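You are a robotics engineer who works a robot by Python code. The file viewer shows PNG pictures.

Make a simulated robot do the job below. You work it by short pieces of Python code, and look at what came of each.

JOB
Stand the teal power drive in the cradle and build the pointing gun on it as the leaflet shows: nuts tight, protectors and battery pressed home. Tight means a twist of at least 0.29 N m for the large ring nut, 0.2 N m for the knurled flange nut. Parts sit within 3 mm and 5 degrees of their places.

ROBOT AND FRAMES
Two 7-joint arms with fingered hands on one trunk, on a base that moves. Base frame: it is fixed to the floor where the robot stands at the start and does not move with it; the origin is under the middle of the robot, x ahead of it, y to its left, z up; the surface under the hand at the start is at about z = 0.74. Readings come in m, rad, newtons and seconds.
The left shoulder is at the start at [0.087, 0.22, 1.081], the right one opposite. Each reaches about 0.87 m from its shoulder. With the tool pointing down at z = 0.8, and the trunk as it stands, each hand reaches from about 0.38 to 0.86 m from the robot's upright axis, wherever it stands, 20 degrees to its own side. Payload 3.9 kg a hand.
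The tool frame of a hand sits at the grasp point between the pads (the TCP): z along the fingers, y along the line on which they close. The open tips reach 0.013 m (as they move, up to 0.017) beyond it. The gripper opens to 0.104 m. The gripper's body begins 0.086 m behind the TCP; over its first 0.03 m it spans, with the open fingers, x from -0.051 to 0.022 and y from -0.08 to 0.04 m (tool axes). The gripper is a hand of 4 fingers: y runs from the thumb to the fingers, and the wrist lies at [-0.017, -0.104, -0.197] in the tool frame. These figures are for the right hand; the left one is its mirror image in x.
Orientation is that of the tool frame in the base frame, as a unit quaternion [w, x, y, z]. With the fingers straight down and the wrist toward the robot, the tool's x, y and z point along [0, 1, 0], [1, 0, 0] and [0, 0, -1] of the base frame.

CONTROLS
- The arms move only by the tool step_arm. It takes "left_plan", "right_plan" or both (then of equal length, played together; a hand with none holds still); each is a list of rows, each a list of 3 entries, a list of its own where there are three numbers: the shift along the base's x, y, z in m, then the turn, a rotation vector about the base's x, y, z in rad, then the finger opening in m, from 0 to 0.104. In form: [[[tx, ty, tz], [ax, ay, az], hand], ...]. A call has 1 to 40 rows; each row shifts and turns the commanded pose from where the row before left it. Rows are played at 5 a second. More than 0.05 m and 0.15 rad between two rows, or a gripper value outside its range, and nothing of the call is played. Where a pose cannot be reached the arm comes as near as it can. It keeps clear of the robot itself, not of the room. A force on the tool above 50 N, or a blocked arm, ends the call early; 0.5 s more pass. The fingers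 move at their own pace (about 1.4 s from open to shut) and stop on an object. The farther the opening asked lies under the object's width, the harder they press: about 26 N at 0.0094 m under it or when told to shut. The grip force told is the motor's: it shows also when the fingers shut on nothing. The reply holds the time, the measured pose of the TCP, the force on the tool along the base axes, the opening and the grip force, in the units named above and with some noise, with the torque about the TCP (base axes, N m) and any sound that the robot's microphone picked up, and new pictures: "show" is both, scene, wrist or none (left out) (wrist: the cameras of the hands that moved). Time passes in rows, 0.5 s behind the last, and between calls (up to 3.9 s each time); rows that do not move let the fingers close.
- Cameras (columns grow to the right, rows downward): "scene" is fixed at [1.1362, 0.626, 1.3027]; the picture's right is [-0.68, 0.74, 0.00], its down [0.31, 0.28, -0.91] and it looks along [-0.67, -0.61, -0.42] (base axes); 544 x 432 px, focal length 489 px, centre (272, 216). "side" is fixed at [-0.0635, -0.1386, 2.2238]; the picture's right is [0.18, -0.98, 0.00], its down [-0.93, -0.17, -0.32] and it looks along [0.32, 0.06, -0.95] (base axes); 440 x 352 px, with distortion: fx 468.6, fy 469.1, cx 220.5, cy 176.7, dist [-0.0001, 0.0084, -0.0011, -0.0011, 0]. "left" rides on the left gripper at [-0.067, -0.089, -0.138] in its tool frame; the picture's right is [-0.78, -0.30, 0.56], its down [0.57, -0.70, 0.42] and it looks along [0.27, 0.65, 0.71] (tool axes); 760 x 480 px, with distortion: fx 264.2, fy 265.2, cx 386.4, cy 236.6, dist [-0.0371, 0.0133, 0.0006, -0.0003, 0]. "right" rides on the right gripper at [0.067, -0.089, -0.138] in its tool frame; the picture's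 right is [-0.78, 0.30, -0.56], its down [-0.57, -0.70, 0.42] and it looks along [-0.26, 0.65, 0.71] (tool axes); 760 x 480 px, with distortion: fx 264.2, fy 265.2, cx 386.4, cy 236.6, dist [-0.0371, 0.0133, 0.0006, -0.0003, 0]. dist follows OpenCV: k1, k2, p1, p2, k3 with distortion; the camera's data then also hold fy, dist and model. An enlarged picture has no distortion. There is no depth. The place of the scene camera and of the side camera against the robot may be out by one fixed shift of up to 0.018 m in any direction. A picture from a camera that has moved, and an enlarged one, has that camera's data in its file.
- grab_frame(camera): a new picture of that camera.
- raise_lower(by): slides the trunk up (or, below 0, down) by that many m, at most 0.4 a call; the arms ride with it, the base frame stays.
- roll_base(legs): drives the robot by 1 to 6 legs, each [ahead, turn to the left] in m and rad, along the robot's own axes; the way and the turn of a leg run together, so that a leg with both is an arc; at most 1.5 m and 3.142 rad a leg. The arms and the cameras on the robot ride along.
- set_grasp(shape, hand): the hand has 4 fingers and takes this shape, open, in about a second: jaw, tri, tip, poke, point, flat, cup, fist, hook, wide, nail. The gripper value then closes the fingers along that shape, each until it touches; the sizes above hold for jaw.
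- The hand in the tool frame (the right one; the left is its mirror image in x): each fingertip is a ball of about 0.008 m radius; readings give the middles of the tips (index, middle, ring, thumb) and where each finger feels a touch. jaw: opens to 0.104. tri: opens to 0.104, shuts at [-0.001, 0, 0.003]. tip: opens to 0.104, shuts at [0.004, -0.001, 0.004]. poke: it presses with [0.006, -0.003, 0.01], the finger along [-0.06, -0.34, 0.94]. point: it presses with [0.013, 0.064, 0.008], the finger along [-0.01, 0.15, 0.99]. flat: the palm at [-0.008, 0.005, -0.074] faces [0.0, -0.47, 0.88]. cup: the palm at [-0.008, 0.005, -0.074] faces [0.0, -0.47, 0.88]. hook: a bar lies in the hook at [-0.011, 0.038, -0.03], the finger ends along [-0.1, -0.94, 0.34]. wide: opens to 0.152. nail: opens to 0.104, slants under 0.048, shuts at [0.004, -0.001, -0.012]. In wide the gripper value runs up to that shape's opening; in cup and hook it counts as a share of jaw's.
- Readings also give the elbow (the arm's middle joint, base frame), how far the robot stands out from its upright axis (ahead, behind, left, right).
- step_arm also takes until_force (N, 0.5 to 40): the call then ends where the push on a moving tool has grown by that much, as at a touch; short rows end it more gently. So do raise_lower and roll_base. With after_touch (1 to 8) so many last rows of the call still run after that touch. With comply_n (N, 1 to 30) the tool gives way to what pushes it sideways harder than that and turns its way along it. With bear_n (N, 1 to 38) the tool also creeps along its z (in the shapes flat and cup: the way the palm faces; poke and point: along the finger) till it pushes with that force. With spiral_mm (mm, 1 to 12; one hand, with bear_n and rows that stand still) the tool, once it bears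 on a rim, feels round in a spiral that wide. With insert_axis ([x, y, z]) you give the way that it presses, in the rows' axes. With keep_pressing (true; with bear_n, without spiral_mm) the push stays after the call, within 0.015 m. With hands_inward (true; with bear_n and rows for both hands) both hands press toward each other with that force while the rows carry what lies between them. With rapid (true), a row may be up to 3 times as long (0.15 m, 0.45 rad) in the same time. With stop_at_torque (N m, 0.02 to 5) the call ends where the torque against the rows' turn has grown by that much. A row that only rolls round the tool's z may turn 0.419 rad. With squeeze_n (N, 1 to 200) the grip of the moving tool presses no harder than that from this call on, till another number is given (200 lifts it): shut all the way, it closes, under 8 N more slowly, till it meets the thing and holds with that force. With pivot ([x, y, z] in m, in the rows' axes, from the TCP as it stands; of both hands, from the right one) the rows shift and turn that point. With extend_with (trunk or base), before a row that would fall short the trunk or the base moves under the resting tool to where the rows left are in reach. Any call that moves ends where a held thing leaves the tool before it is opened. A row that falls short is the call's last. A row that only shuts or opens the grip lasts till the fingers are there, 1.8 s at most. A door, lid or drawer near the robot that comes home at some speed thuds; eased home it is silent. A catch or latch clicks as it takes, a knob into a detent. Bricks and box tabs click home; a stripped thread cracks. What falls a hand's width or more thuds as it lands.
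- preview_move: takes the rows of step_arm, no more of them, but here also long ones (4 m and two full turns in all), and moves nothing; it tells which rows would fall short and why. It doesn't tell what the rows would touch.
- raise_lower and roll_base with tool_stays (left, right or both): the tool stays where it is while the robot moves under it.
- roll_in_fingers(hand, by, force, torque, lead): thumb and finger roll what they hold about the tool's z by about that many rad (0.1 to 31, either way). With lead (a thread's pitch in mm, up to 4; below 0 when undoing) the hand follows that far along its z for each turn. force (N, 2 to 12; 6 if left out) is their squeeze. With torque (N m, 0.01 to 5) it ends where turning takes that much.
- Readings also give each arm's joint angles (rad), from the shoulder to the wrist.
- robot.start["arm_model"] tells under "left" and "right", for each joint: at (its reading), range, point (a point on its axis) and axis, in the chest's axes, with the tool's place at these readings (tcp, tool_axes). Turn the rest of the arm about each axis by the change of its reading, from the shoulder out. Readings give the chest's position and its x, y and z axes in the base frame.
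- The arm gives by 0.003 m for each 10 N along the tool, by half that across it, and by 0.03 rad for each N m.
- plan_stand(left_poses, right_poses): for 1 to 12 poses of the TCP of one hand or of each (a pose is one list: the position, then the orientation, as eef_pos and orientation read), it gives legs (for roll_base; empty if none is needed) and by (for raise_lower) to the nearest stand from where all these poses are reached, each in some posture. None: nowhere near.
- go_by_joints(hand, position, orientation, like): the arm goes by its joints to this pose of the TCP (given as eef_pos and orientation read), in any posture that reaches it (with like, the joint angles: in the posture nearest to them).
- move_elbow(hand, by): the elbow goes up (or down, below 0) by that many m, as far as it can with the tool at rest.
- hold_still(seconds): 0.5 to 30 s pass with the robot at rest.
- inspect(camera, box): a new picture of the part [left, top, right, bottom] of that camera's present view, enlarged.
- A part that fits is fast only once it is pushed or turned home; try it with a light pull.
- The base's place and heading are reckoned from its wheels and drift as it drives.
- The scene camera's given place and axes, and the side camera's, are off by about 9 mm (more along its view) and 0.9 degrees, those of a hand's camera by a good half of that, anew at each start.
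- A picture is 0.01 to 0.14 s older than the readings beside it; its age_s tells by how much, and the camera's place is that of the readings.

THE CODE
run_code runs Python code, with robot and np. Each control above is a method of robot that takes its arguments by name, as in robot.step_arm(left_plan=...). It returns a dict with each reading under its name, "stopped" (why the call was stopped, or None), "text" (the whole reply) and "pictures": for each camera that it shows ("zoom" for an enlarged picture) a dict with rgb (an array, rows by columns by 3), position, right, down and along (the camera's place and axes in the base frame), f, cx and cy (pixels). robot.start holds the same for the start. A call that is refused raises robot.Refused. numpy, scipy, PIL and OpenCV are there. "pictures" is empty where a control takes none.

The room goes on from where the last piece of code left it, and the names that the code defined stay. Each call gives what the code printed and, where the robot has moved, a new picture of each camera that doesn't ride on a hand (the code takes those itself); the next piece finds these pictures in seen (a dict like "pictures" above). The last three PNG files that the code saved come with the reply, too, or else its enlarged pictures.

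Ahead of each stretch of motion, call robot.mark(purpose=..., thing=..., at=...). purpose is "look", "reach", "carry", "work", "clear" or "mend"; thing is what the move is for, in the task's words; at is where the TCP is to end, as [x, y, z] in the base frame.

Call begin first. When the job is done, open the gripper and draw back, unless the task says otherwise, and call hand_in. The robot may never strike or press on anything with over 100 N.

Request:
begin()

```text
The code runs in /workdir/runs/start0.
clock: 0.0
left_eef_pos: [0.571, 0.2055, 1.0832]
left_orientation: [0.001, 0.707, 0.707, -0.001]
left_contact_force: [0.2, 0.2, 0.0]
left_wrist_torque: [0.0, 0.0, 0.02]
left_opening: 0.1036
left_gripper_force: 0.2
left_shape: jaw
left_fingertips: [[-0.0119, 0.0587, 0.0034], [0.0114, 0.0589, 0.0039], [0.0358, 0.0602, -0.0005], [0.0001, -0.0597, 0.0011]]
left_joint angles: [0.974, 0.805, -0.23, 2.023, 0.892, -2.011, 0.777]
left_elbow: [0.3188, 0.3857, 1.0041]
right_eef_pos: [0.4947, -0.3495, 1.0191]
right_orientation: [0.0, 0.706, 0.708, 0.0]
right_contact_force: [0.1, -0.4, 0.3]
right_wrist_torque: [0.01, 0.03, -0.03]
right_opening: 0.1038
right_gripper_force: 0.1
right_shape: jaw
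right_fingertips: [[0.0127, 0.0589, 0.0032], [-0.0112, 0.0605, 0.0037], [-0.0358, 0.0591, 0.0002], [-0.0007, -0.06, 0.0011]]
right_joint angles: [-0.068, 1.719, 0.419, 1.868, -1.536, 1.25, -2.787]
right_elbow: [0.0941, -0.5076, 1.1251]
trunk travel left (down, up): [-0.525, 0.415]
robot x, y, heading: [0.0007, 0.0021, 0.003]
stands out: [0.648, 0.235, 0.462, 0.574]
chest position: [-0.0003, -0.0007, 1.0724]
chest axes: [[1.0, 0.0, -0.0002], [0.0, 1.0, 0.0001], [0.0002, -0.0001, 1.0]]
at 0 s; pictures: scene, side
```

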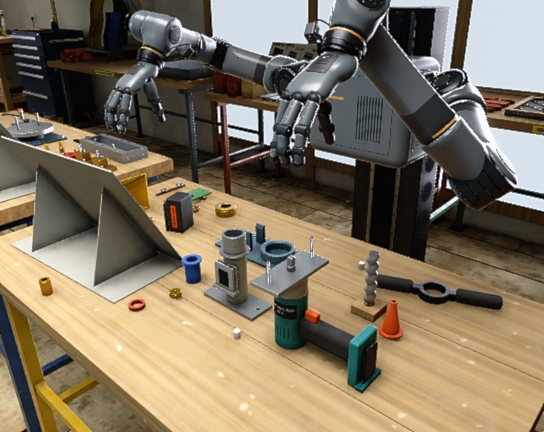

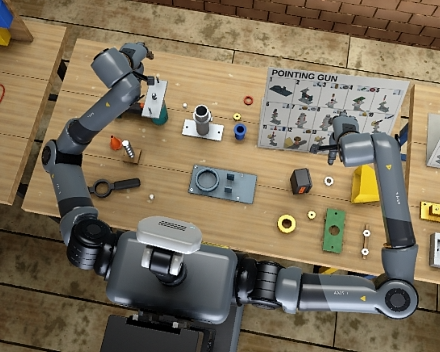

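```python
from PIL import Image
import cv2
print(robot.start.keys())
def save(p,name,scale=1):
    im=Image.fromarray(p['rgb'] if isinstance(p,dict) else p)
    if scale!=1: im=im.resize((int(im.width*scale),int(im.height*scale)),Image.LANCZOS)
    im.save(name)
r=robot.inspect(camera='side',box=[255,60,415,160])
print(r['text']); p=r['pictures']['zoom']; print({k:v for k,v in p.items() if k!='rgb'},p['rgb'].shape)
save(p,'a.png')
r=robot.grab_frame(camera='right'); save(r['pictures']['right'],'b.png')
print({k:v for k,v in r['pictures']['right'].items() if k!='rgb'})
r=robot.grab_frame(camera='left'); save(r['pictures']['left'],'c.png')
```

```text
dict_keys(['stopped', 'text', 'clock', 'left_eef_pos', 'left_orientation', 'left_contact_force', 'left_wrist_torque', 'left_opening', 'left_gripper_force', 'left_shape', 'left_fingertips', 'left_joint angles', 'left_elbow', 'right_eef_pos', 'right_orientation', 'right_contact_force', 'right_wrist_torque', 'right_opening', 'right_gripper_force', 'right_shape', 'right_fingertips', 'right_joint angles', 'right_elbow', 'trunk travel left (down, up)', 'robot x, y, heading', 'stands out', 'chest position', 'chest axes', 'pictures', 'arm_model'])
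2.75 times; it has an f, cx and cy of its own
{'position': array([-0.0635, -0.1386,  2.2238]), 'right': array([ 0.18  , -0.9837,  0.    ]), 'down': array([-0.9311, -0.1704, -0.3226]), 'along': array([ 0.3174,  0.0581, -0.9465]), 'f': 1287.0, 'cx': -94.9, 'cy': 358.0, 'age_s': 0.024} (351, 440, 3)
{'position': array([ 0.4076, -0.2815,  1.1576]), 'right': array([ 0.296 , -0.7761,  0.5568]), 'down': array([-0.7013, -0.5723, -0.425 ]), 'along': array([ 0.6485, -0.2646, -0.7137]), 'f': 264.2, 'cx': 386.4, 'cy': 236.6, 'fy': 265.2, 'dist': array([-0.0371,  0.0133,  0.0006, -0.0003,  0.    ]), 'model': 'radial', 'age_s': 0.036}
at 0 s; pictures: a.png, b.png, c.png
```

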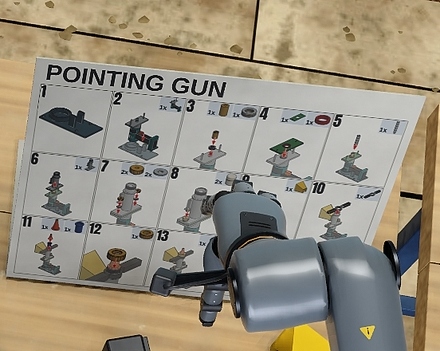

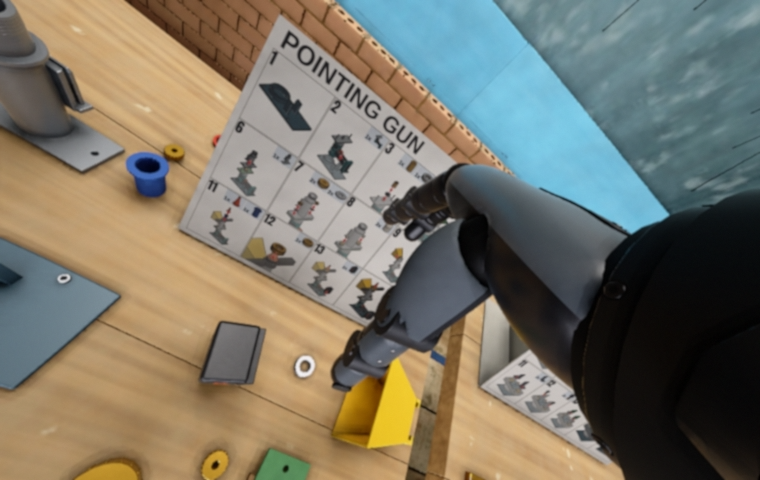

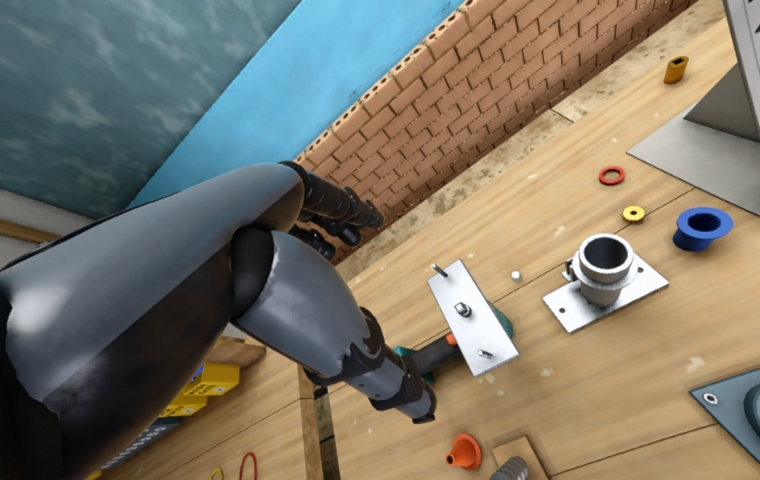

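```python
def zoom(cam,box,name=None,scale=2):
    r=robot.inspect(camera=cam,box=[int(b) for b in box]); p=r['pictures']['zoom']
    if name: save(p,name,scale)
    return p
p=zoom('side',[265,75,335,130],'a.png',2.5)
p=zoom('side',[330,75,405,135],'b.png',2.5)
p=zoom('side',[255,110,330,165],'c.png',2.5)
```

```text
at 0 s; pictures: a.png, b.png, c.png
```

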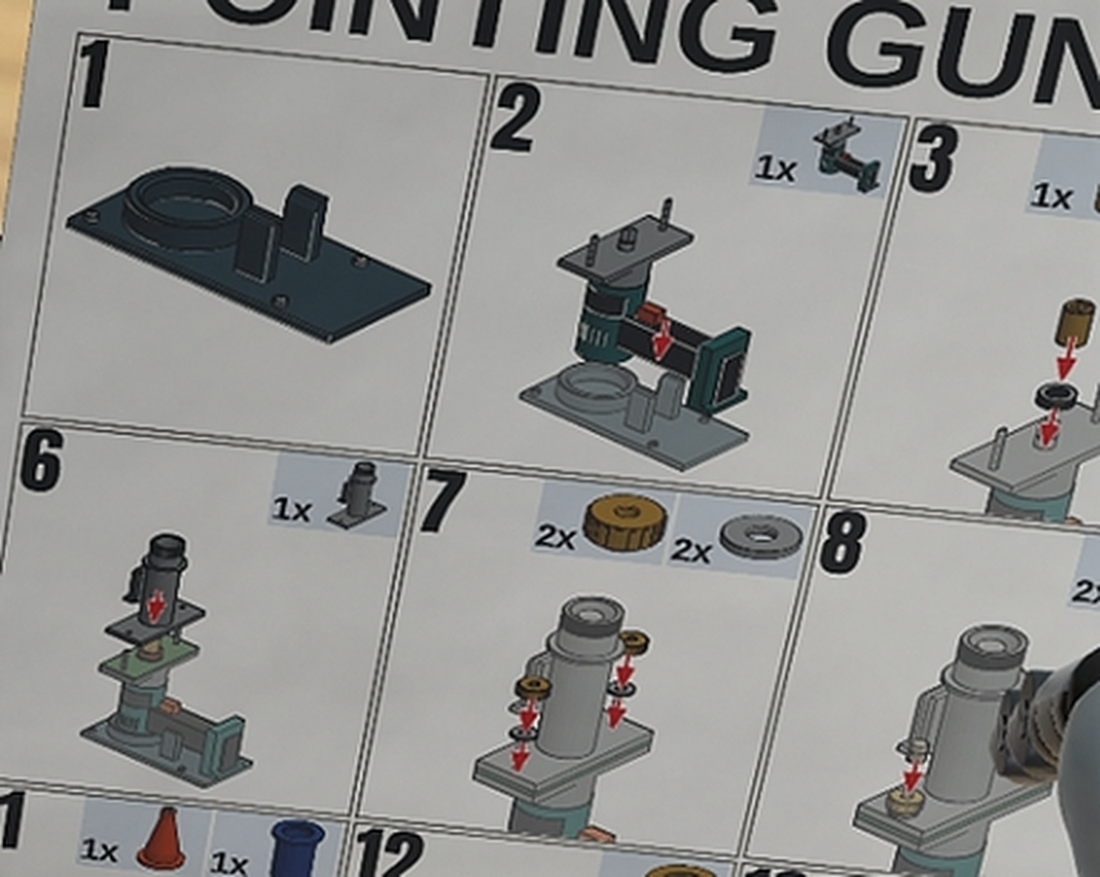

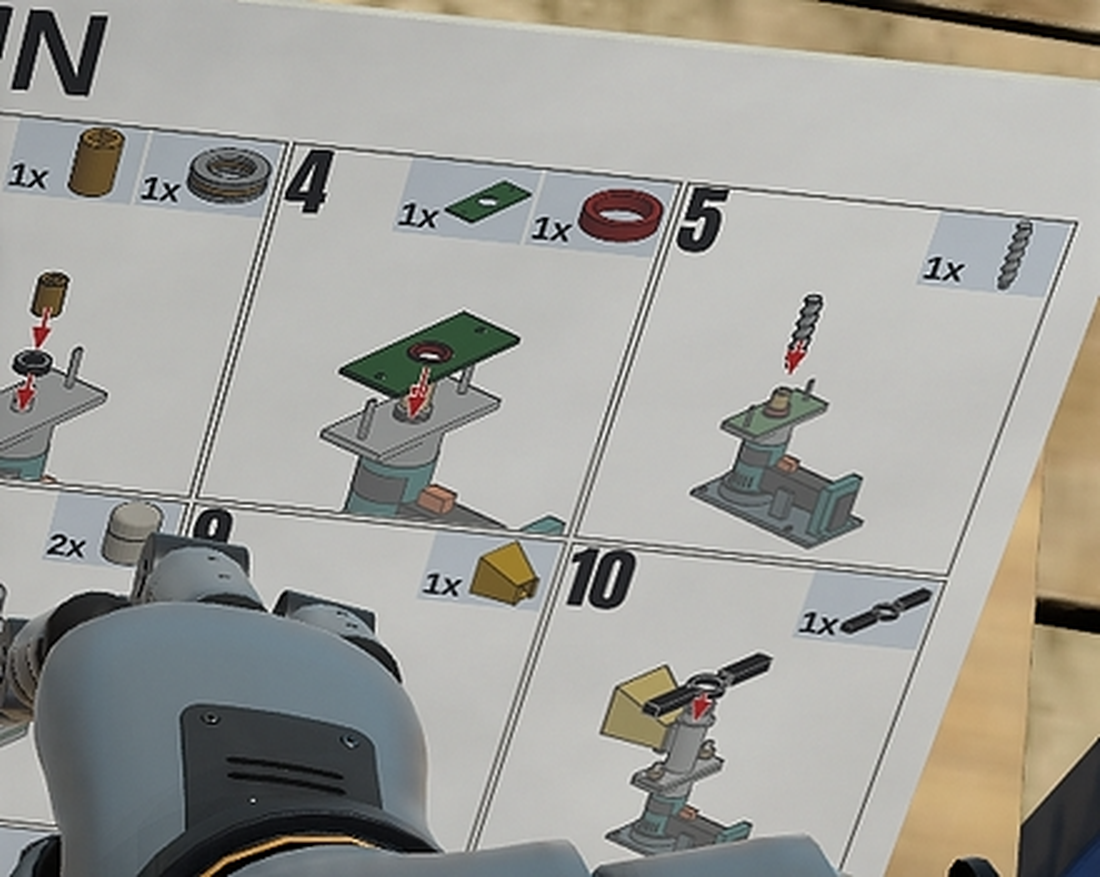

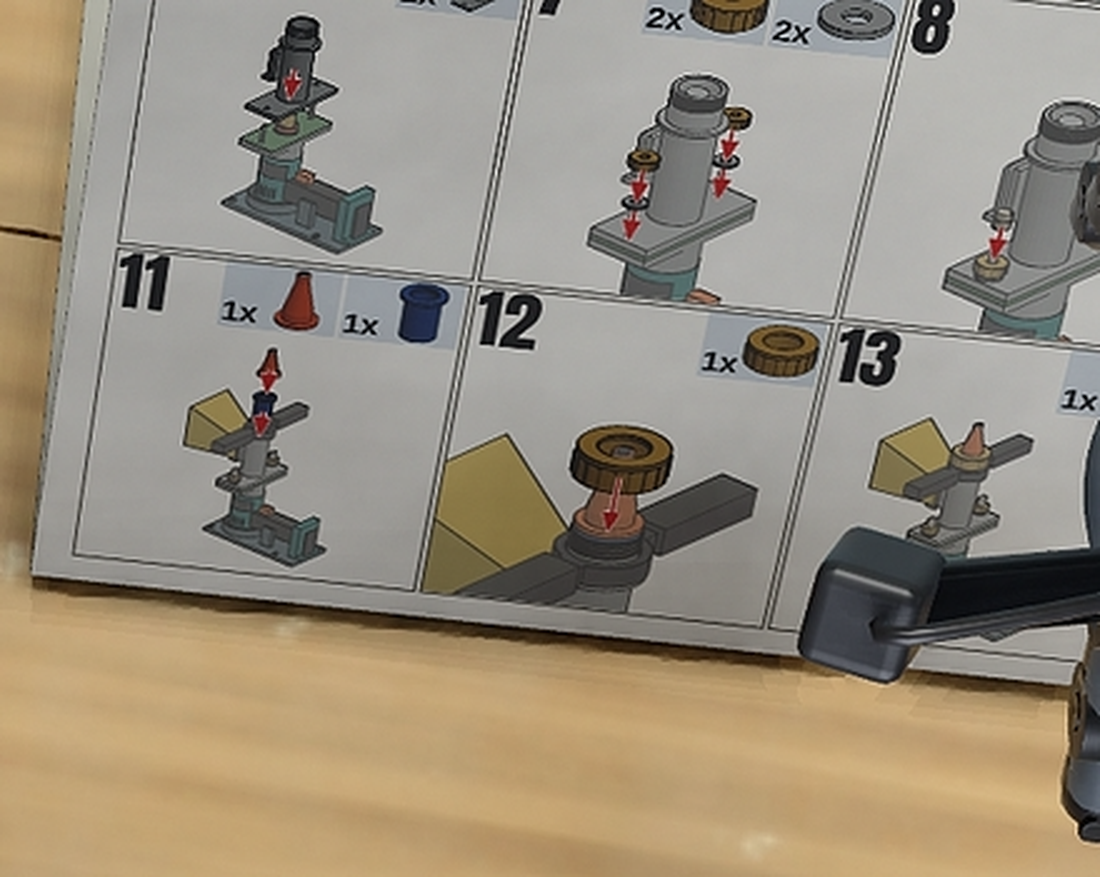

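```python
p=zoom('right',[280,200,420,330],'a.png',1.8)
p=zoom('right',[180,140,330,290],'b.png',1.8)
p=zoom('right',[250,60,420,220],'c.png',1.8)
```

```text
at 0 s; pictures: a.png, b.png, c.png
```

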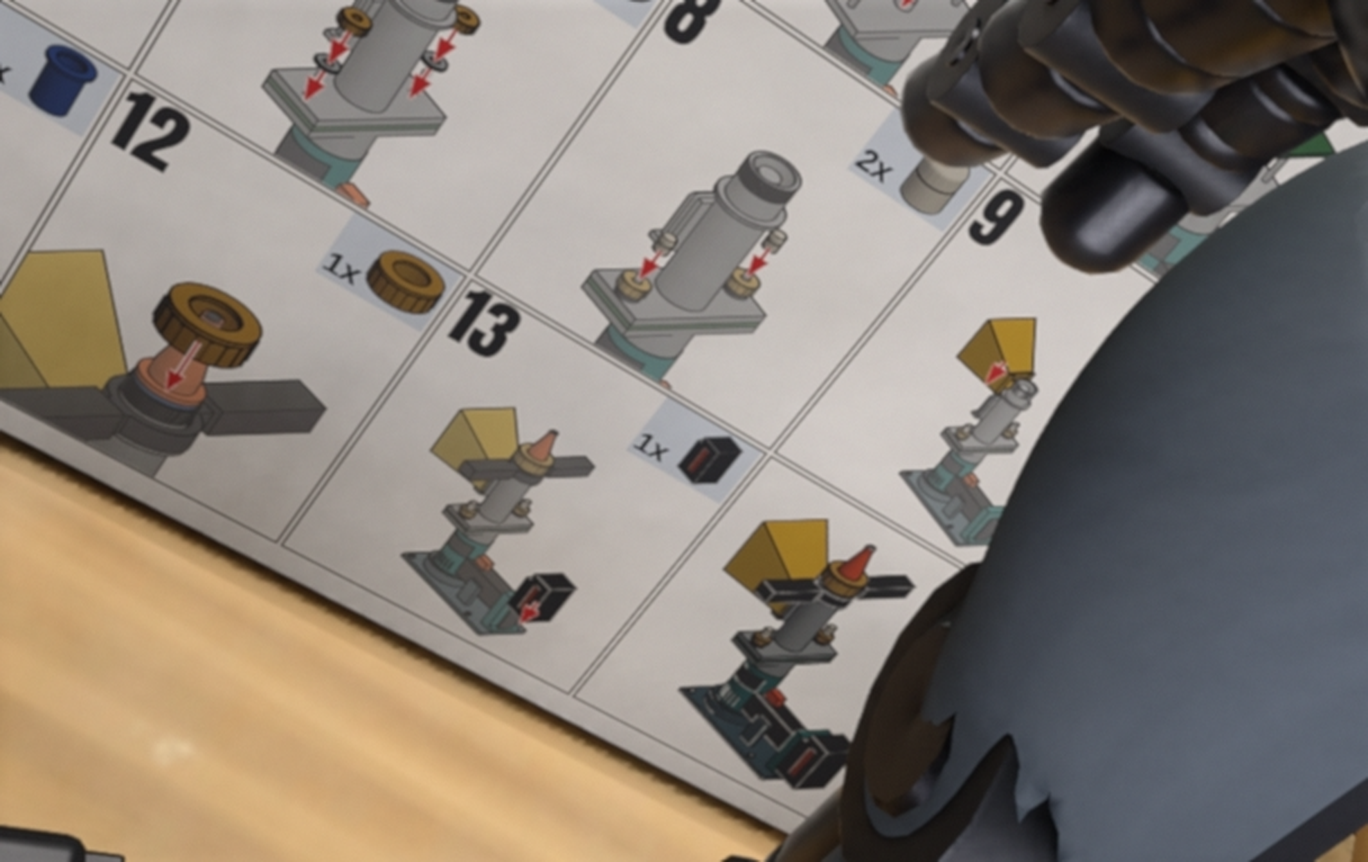

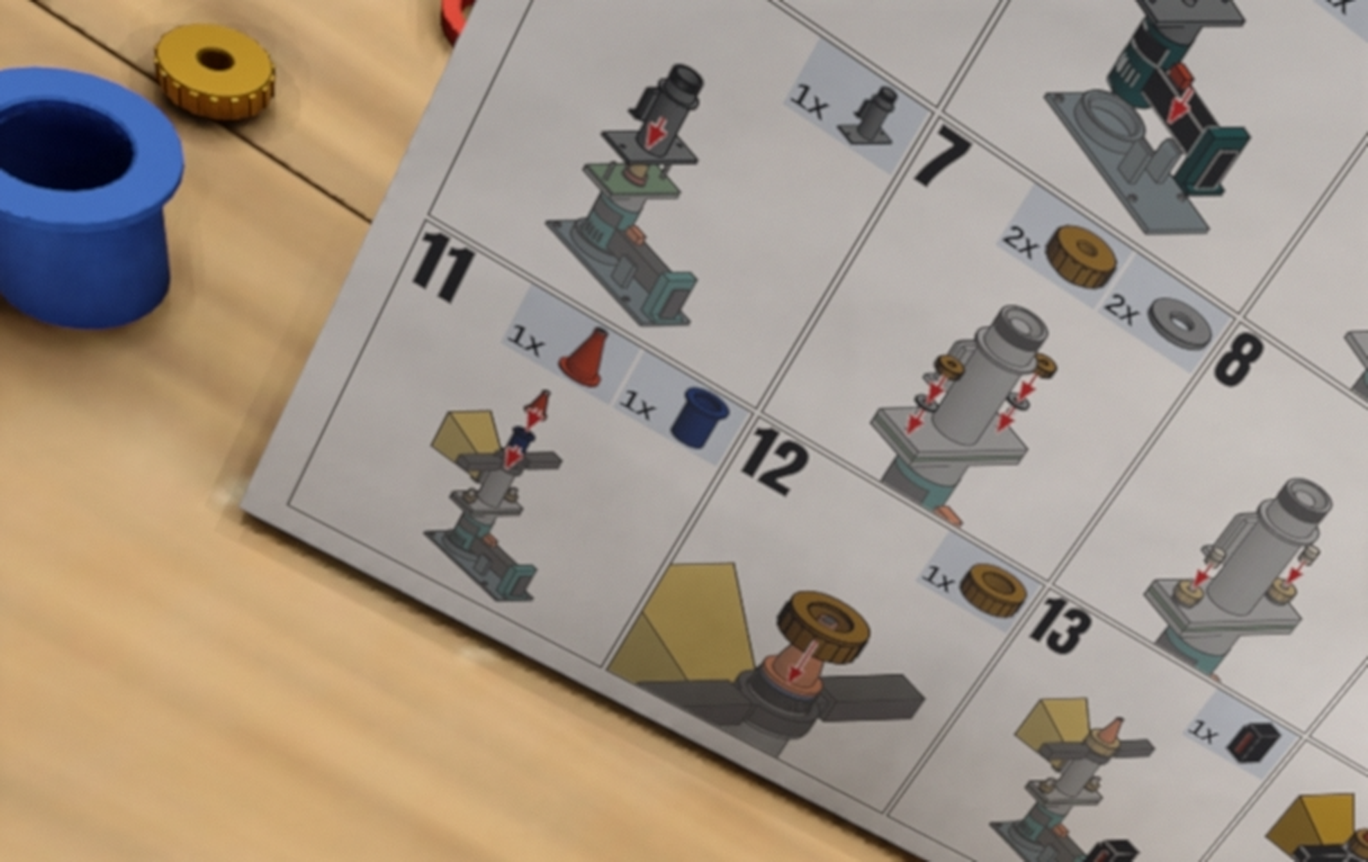

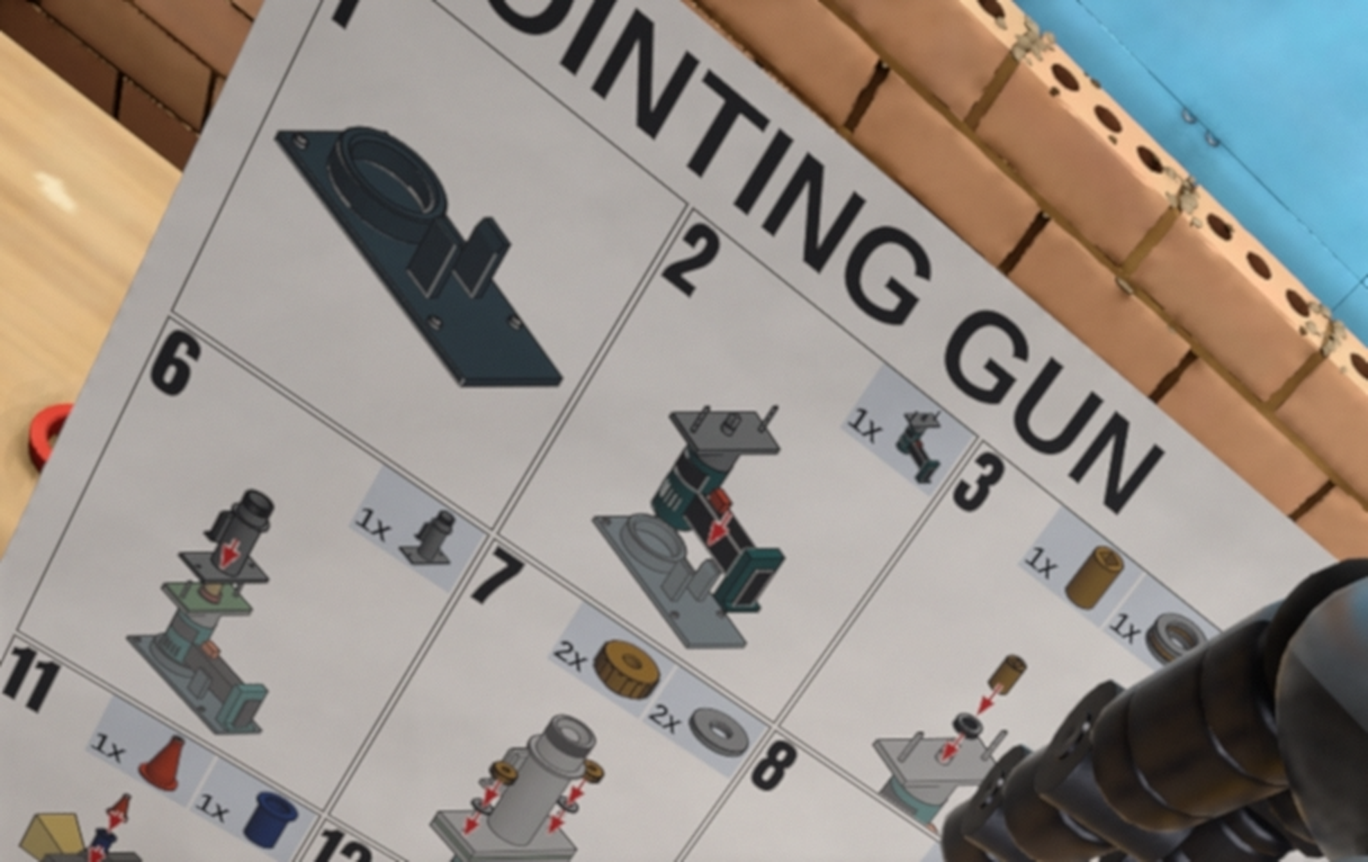

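```python
p=zoom('side',[80,60,260,210],'a.png',2.8)
p=zoom('side',[260,150,400,265],'b.png',2.8)
p=zoom('scene',[130,180,400,400],'c.png',2.4)
```

```text
at 0 s; pictures: a.png, b.png, c.png
```

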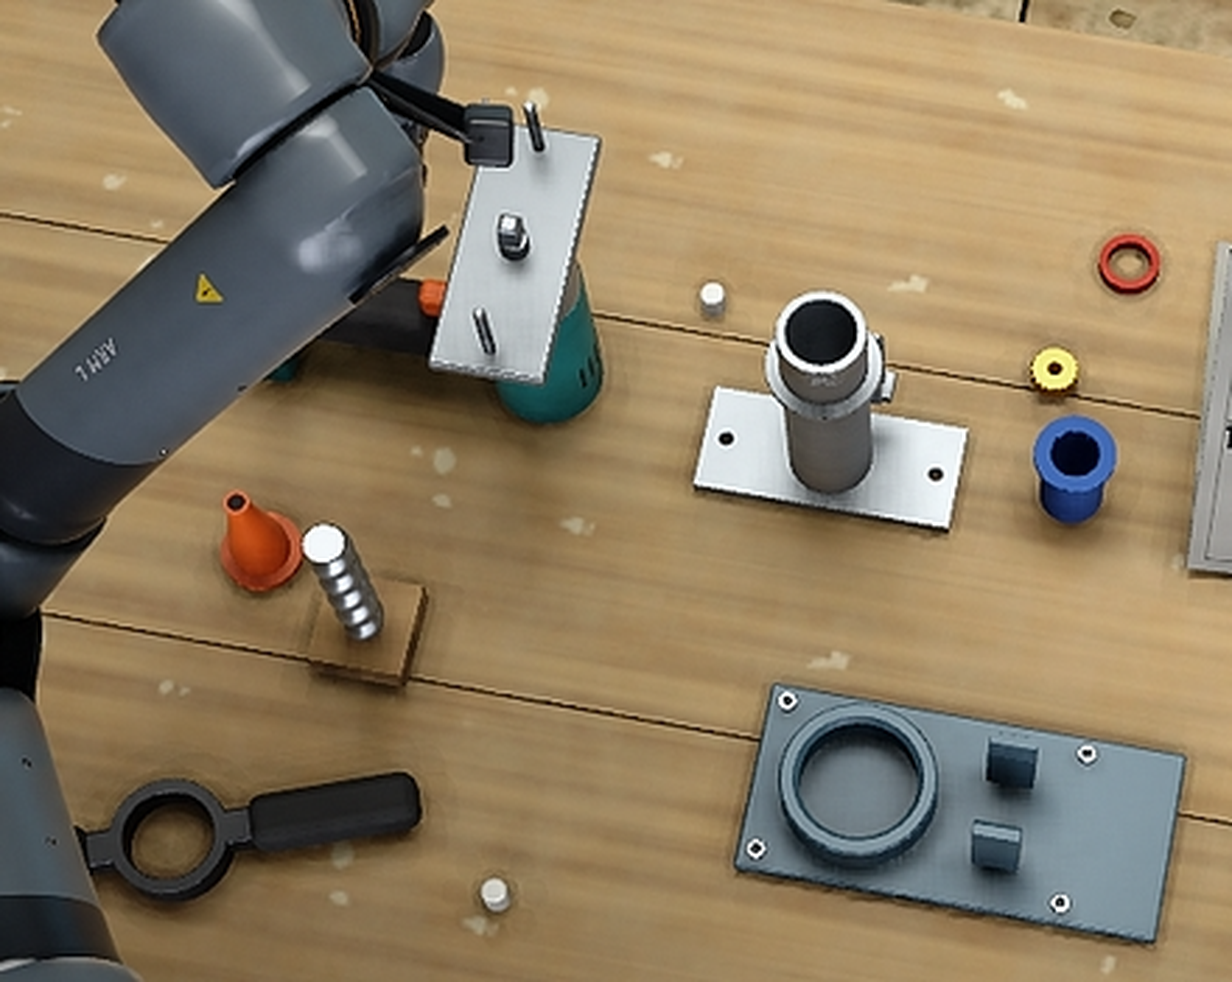

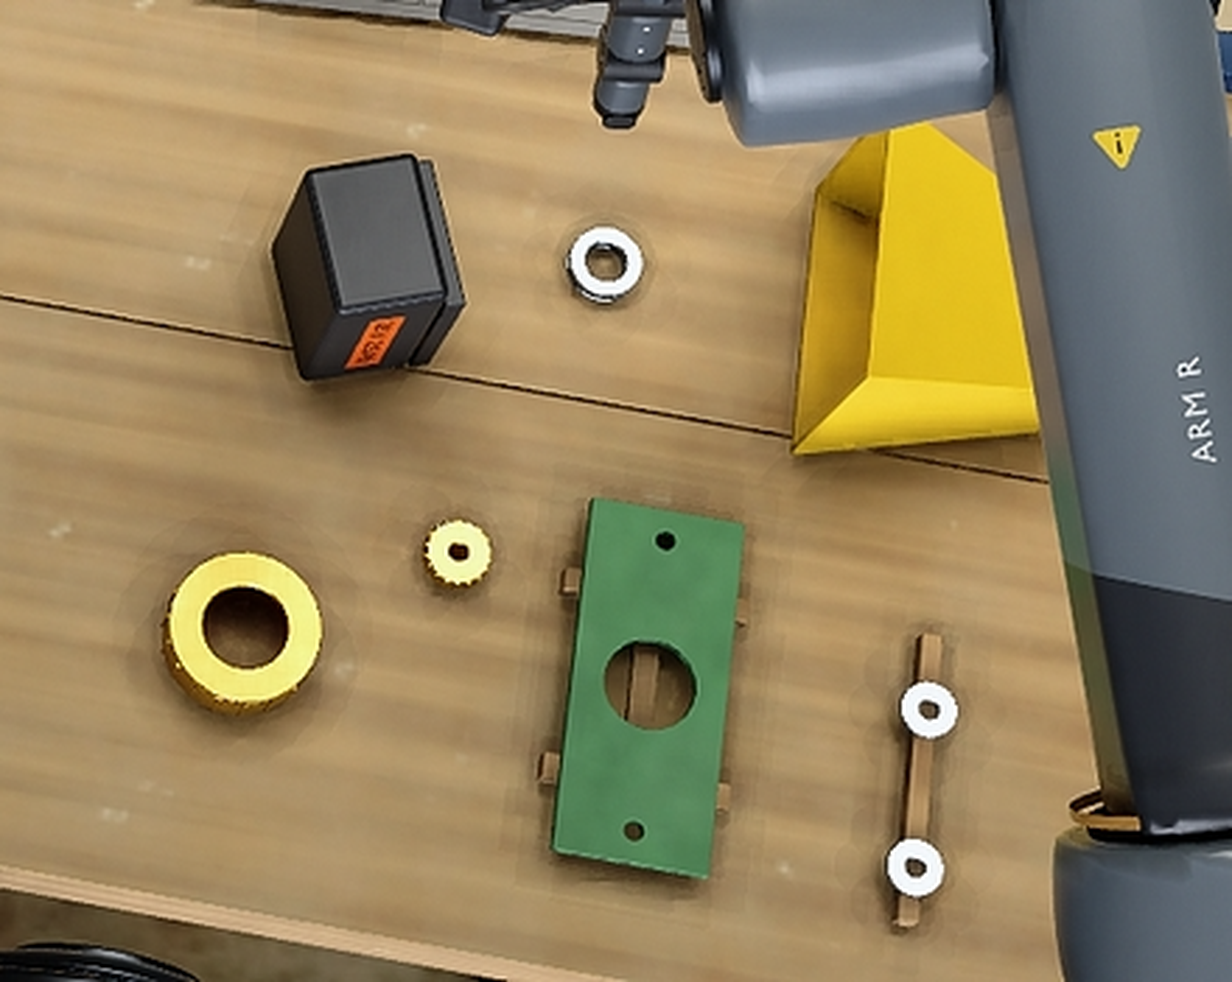

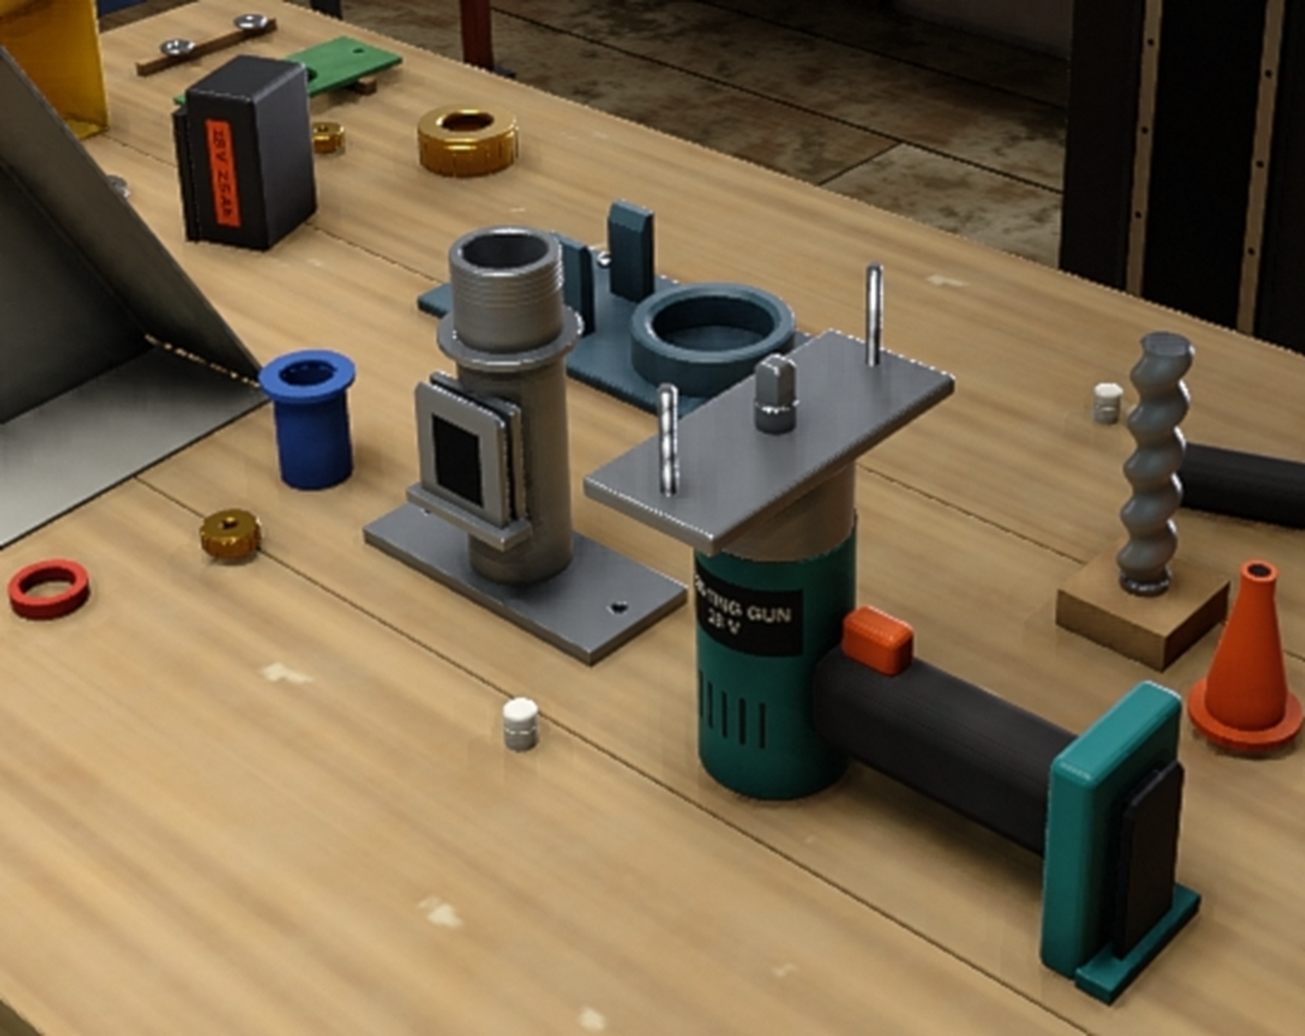

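```python
p=zoom('scene',[240,230,390,395],'a.png',2.4)
p=zoom('scene',[0,200,200,340],'b.png',2.4)
p=zoom('scene',[340,230,520,350],'c.png',2.4)
```

```text
at 0 s; pictures: a.png, b.png, c.png
```

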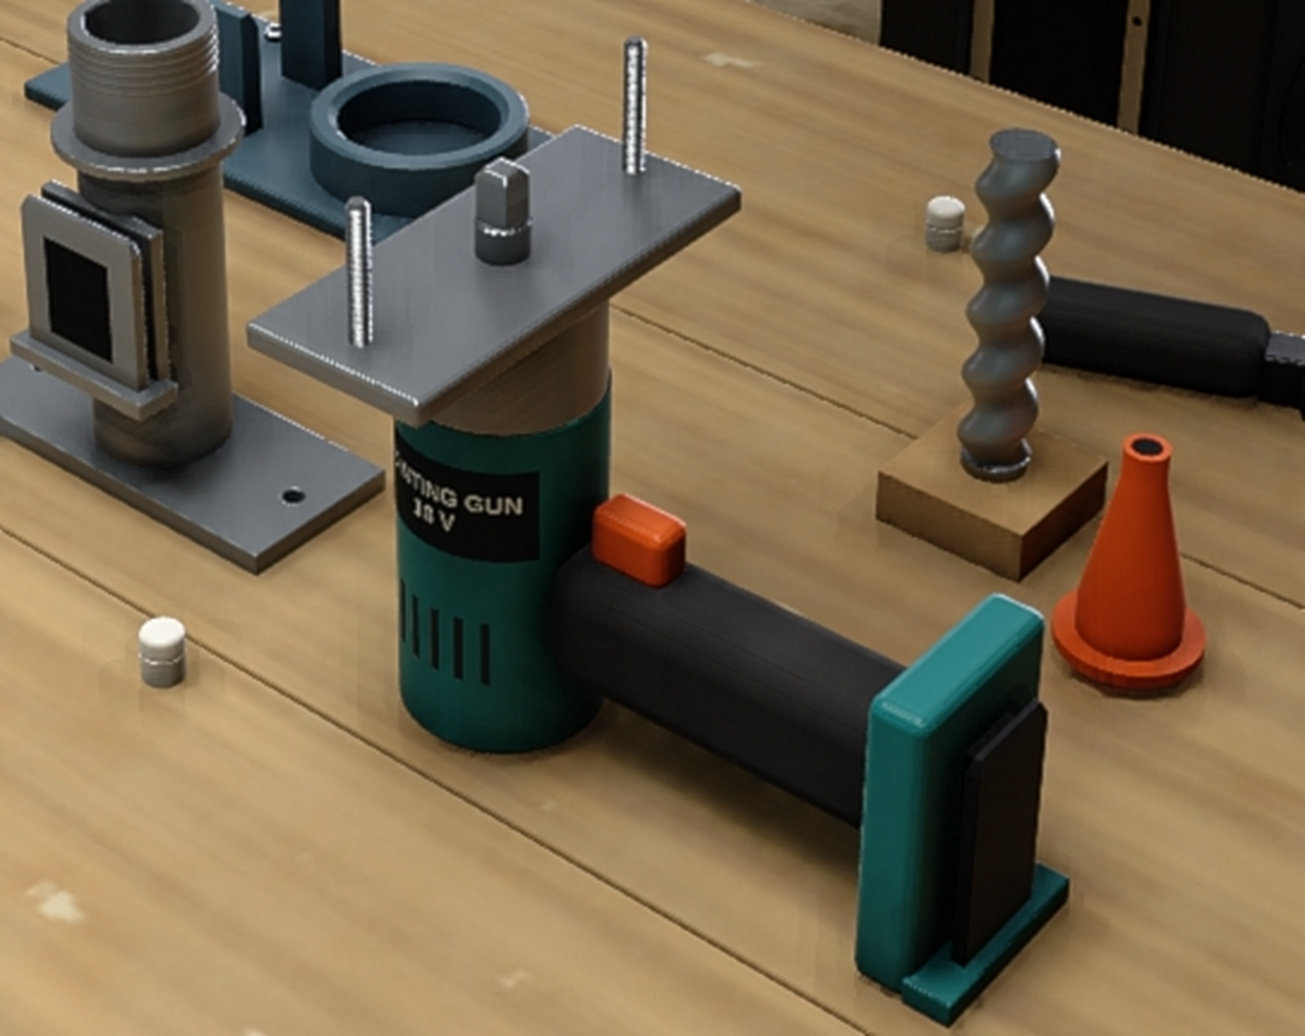

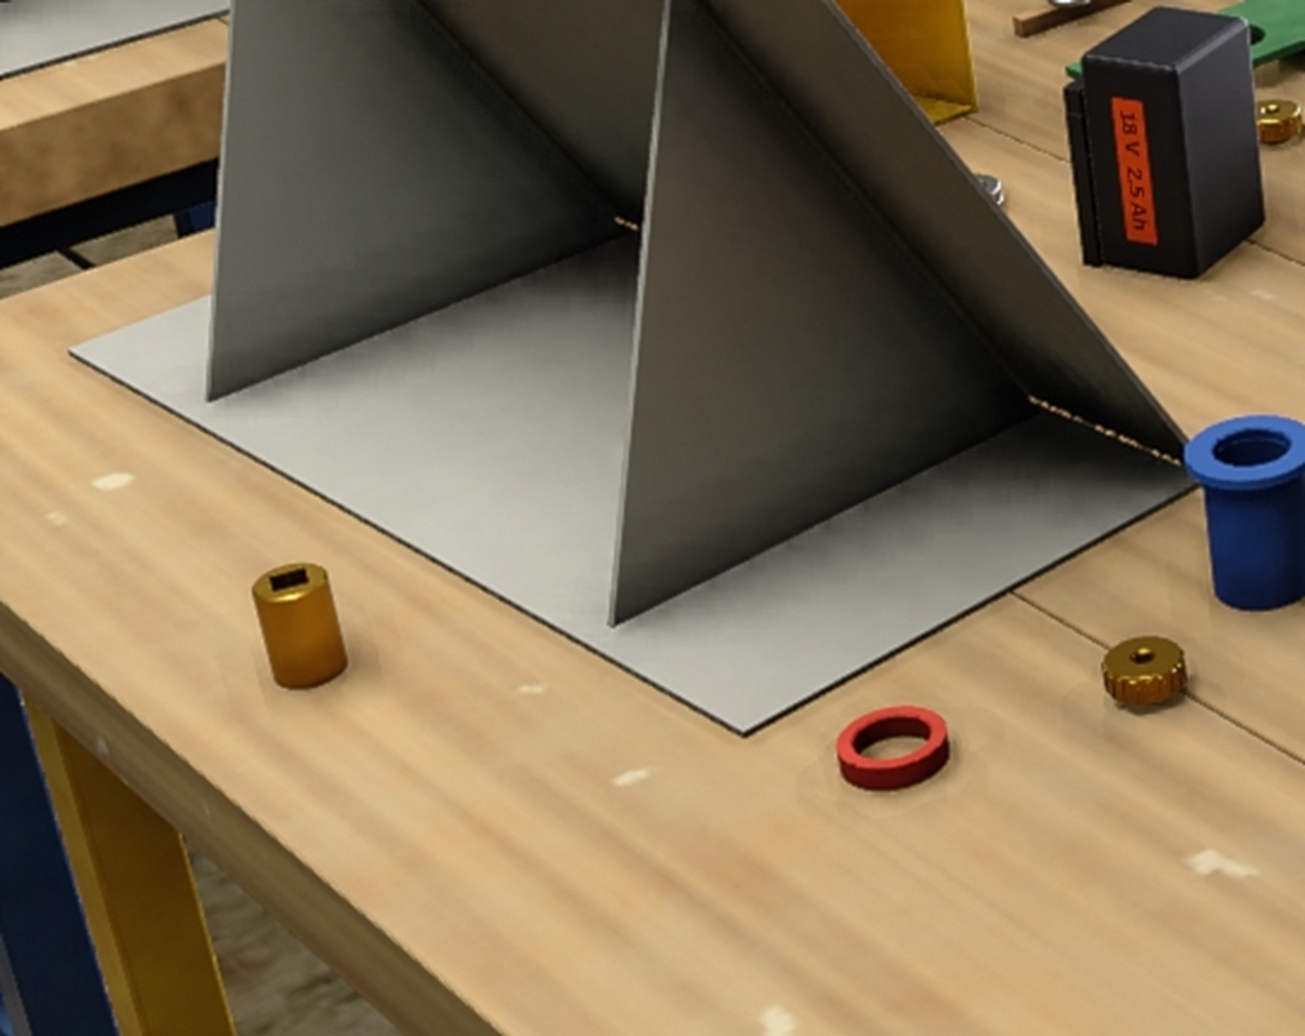

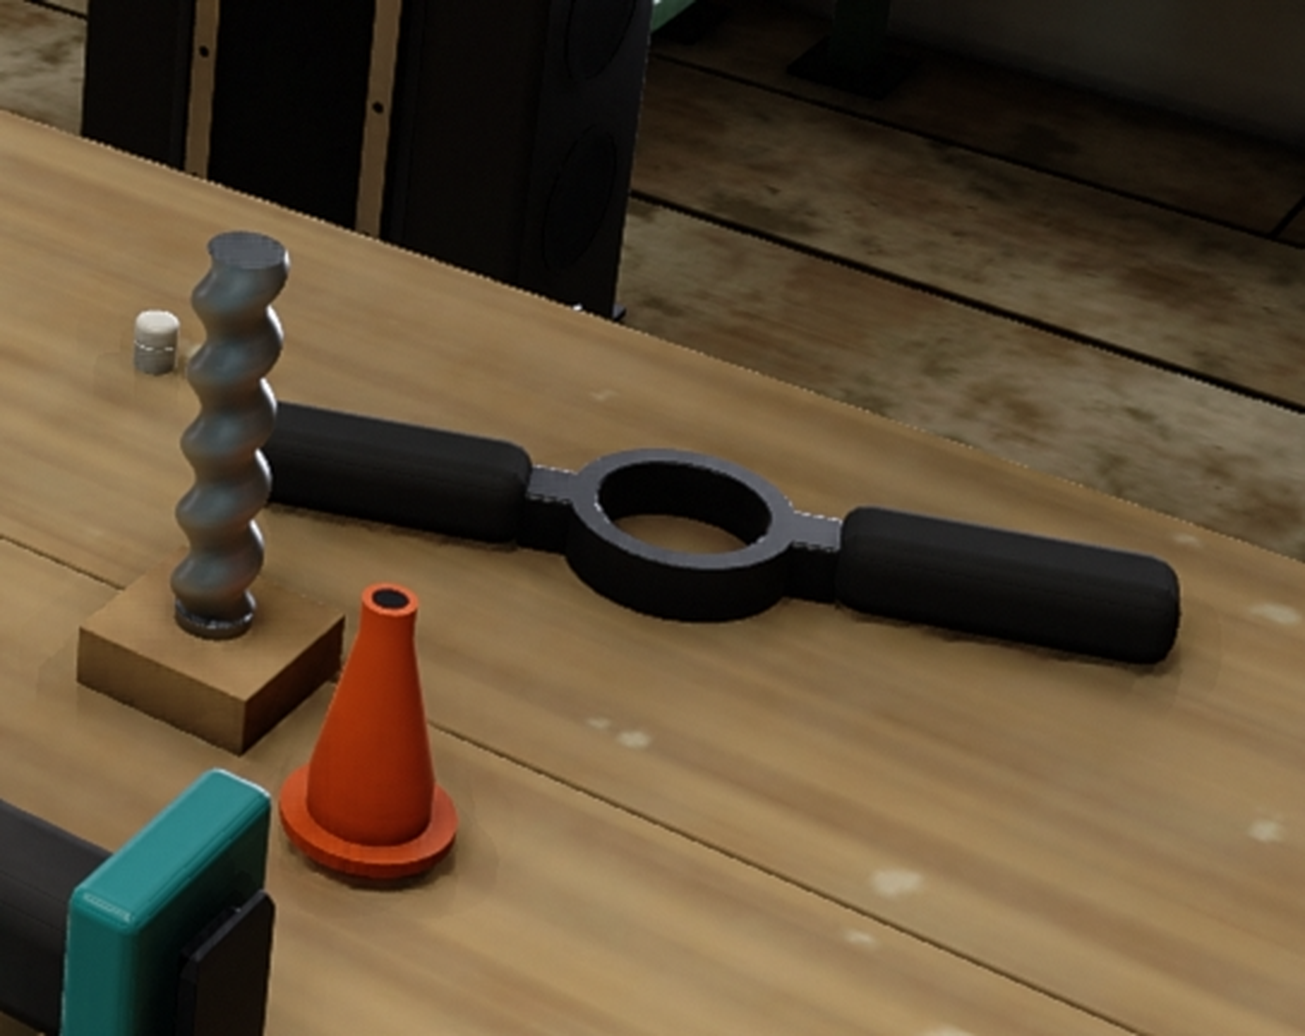

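```python
p=zoom('left',[380,240,560,400],'a.png',1.6)
p=zoom('left',[530,150,750,340],'b.png',1.6)
p=zoom('left',[610,20,740,130],'c.png',1.6)
```

```text
at 0 s; pictures: a.png, b.png, c.png
```

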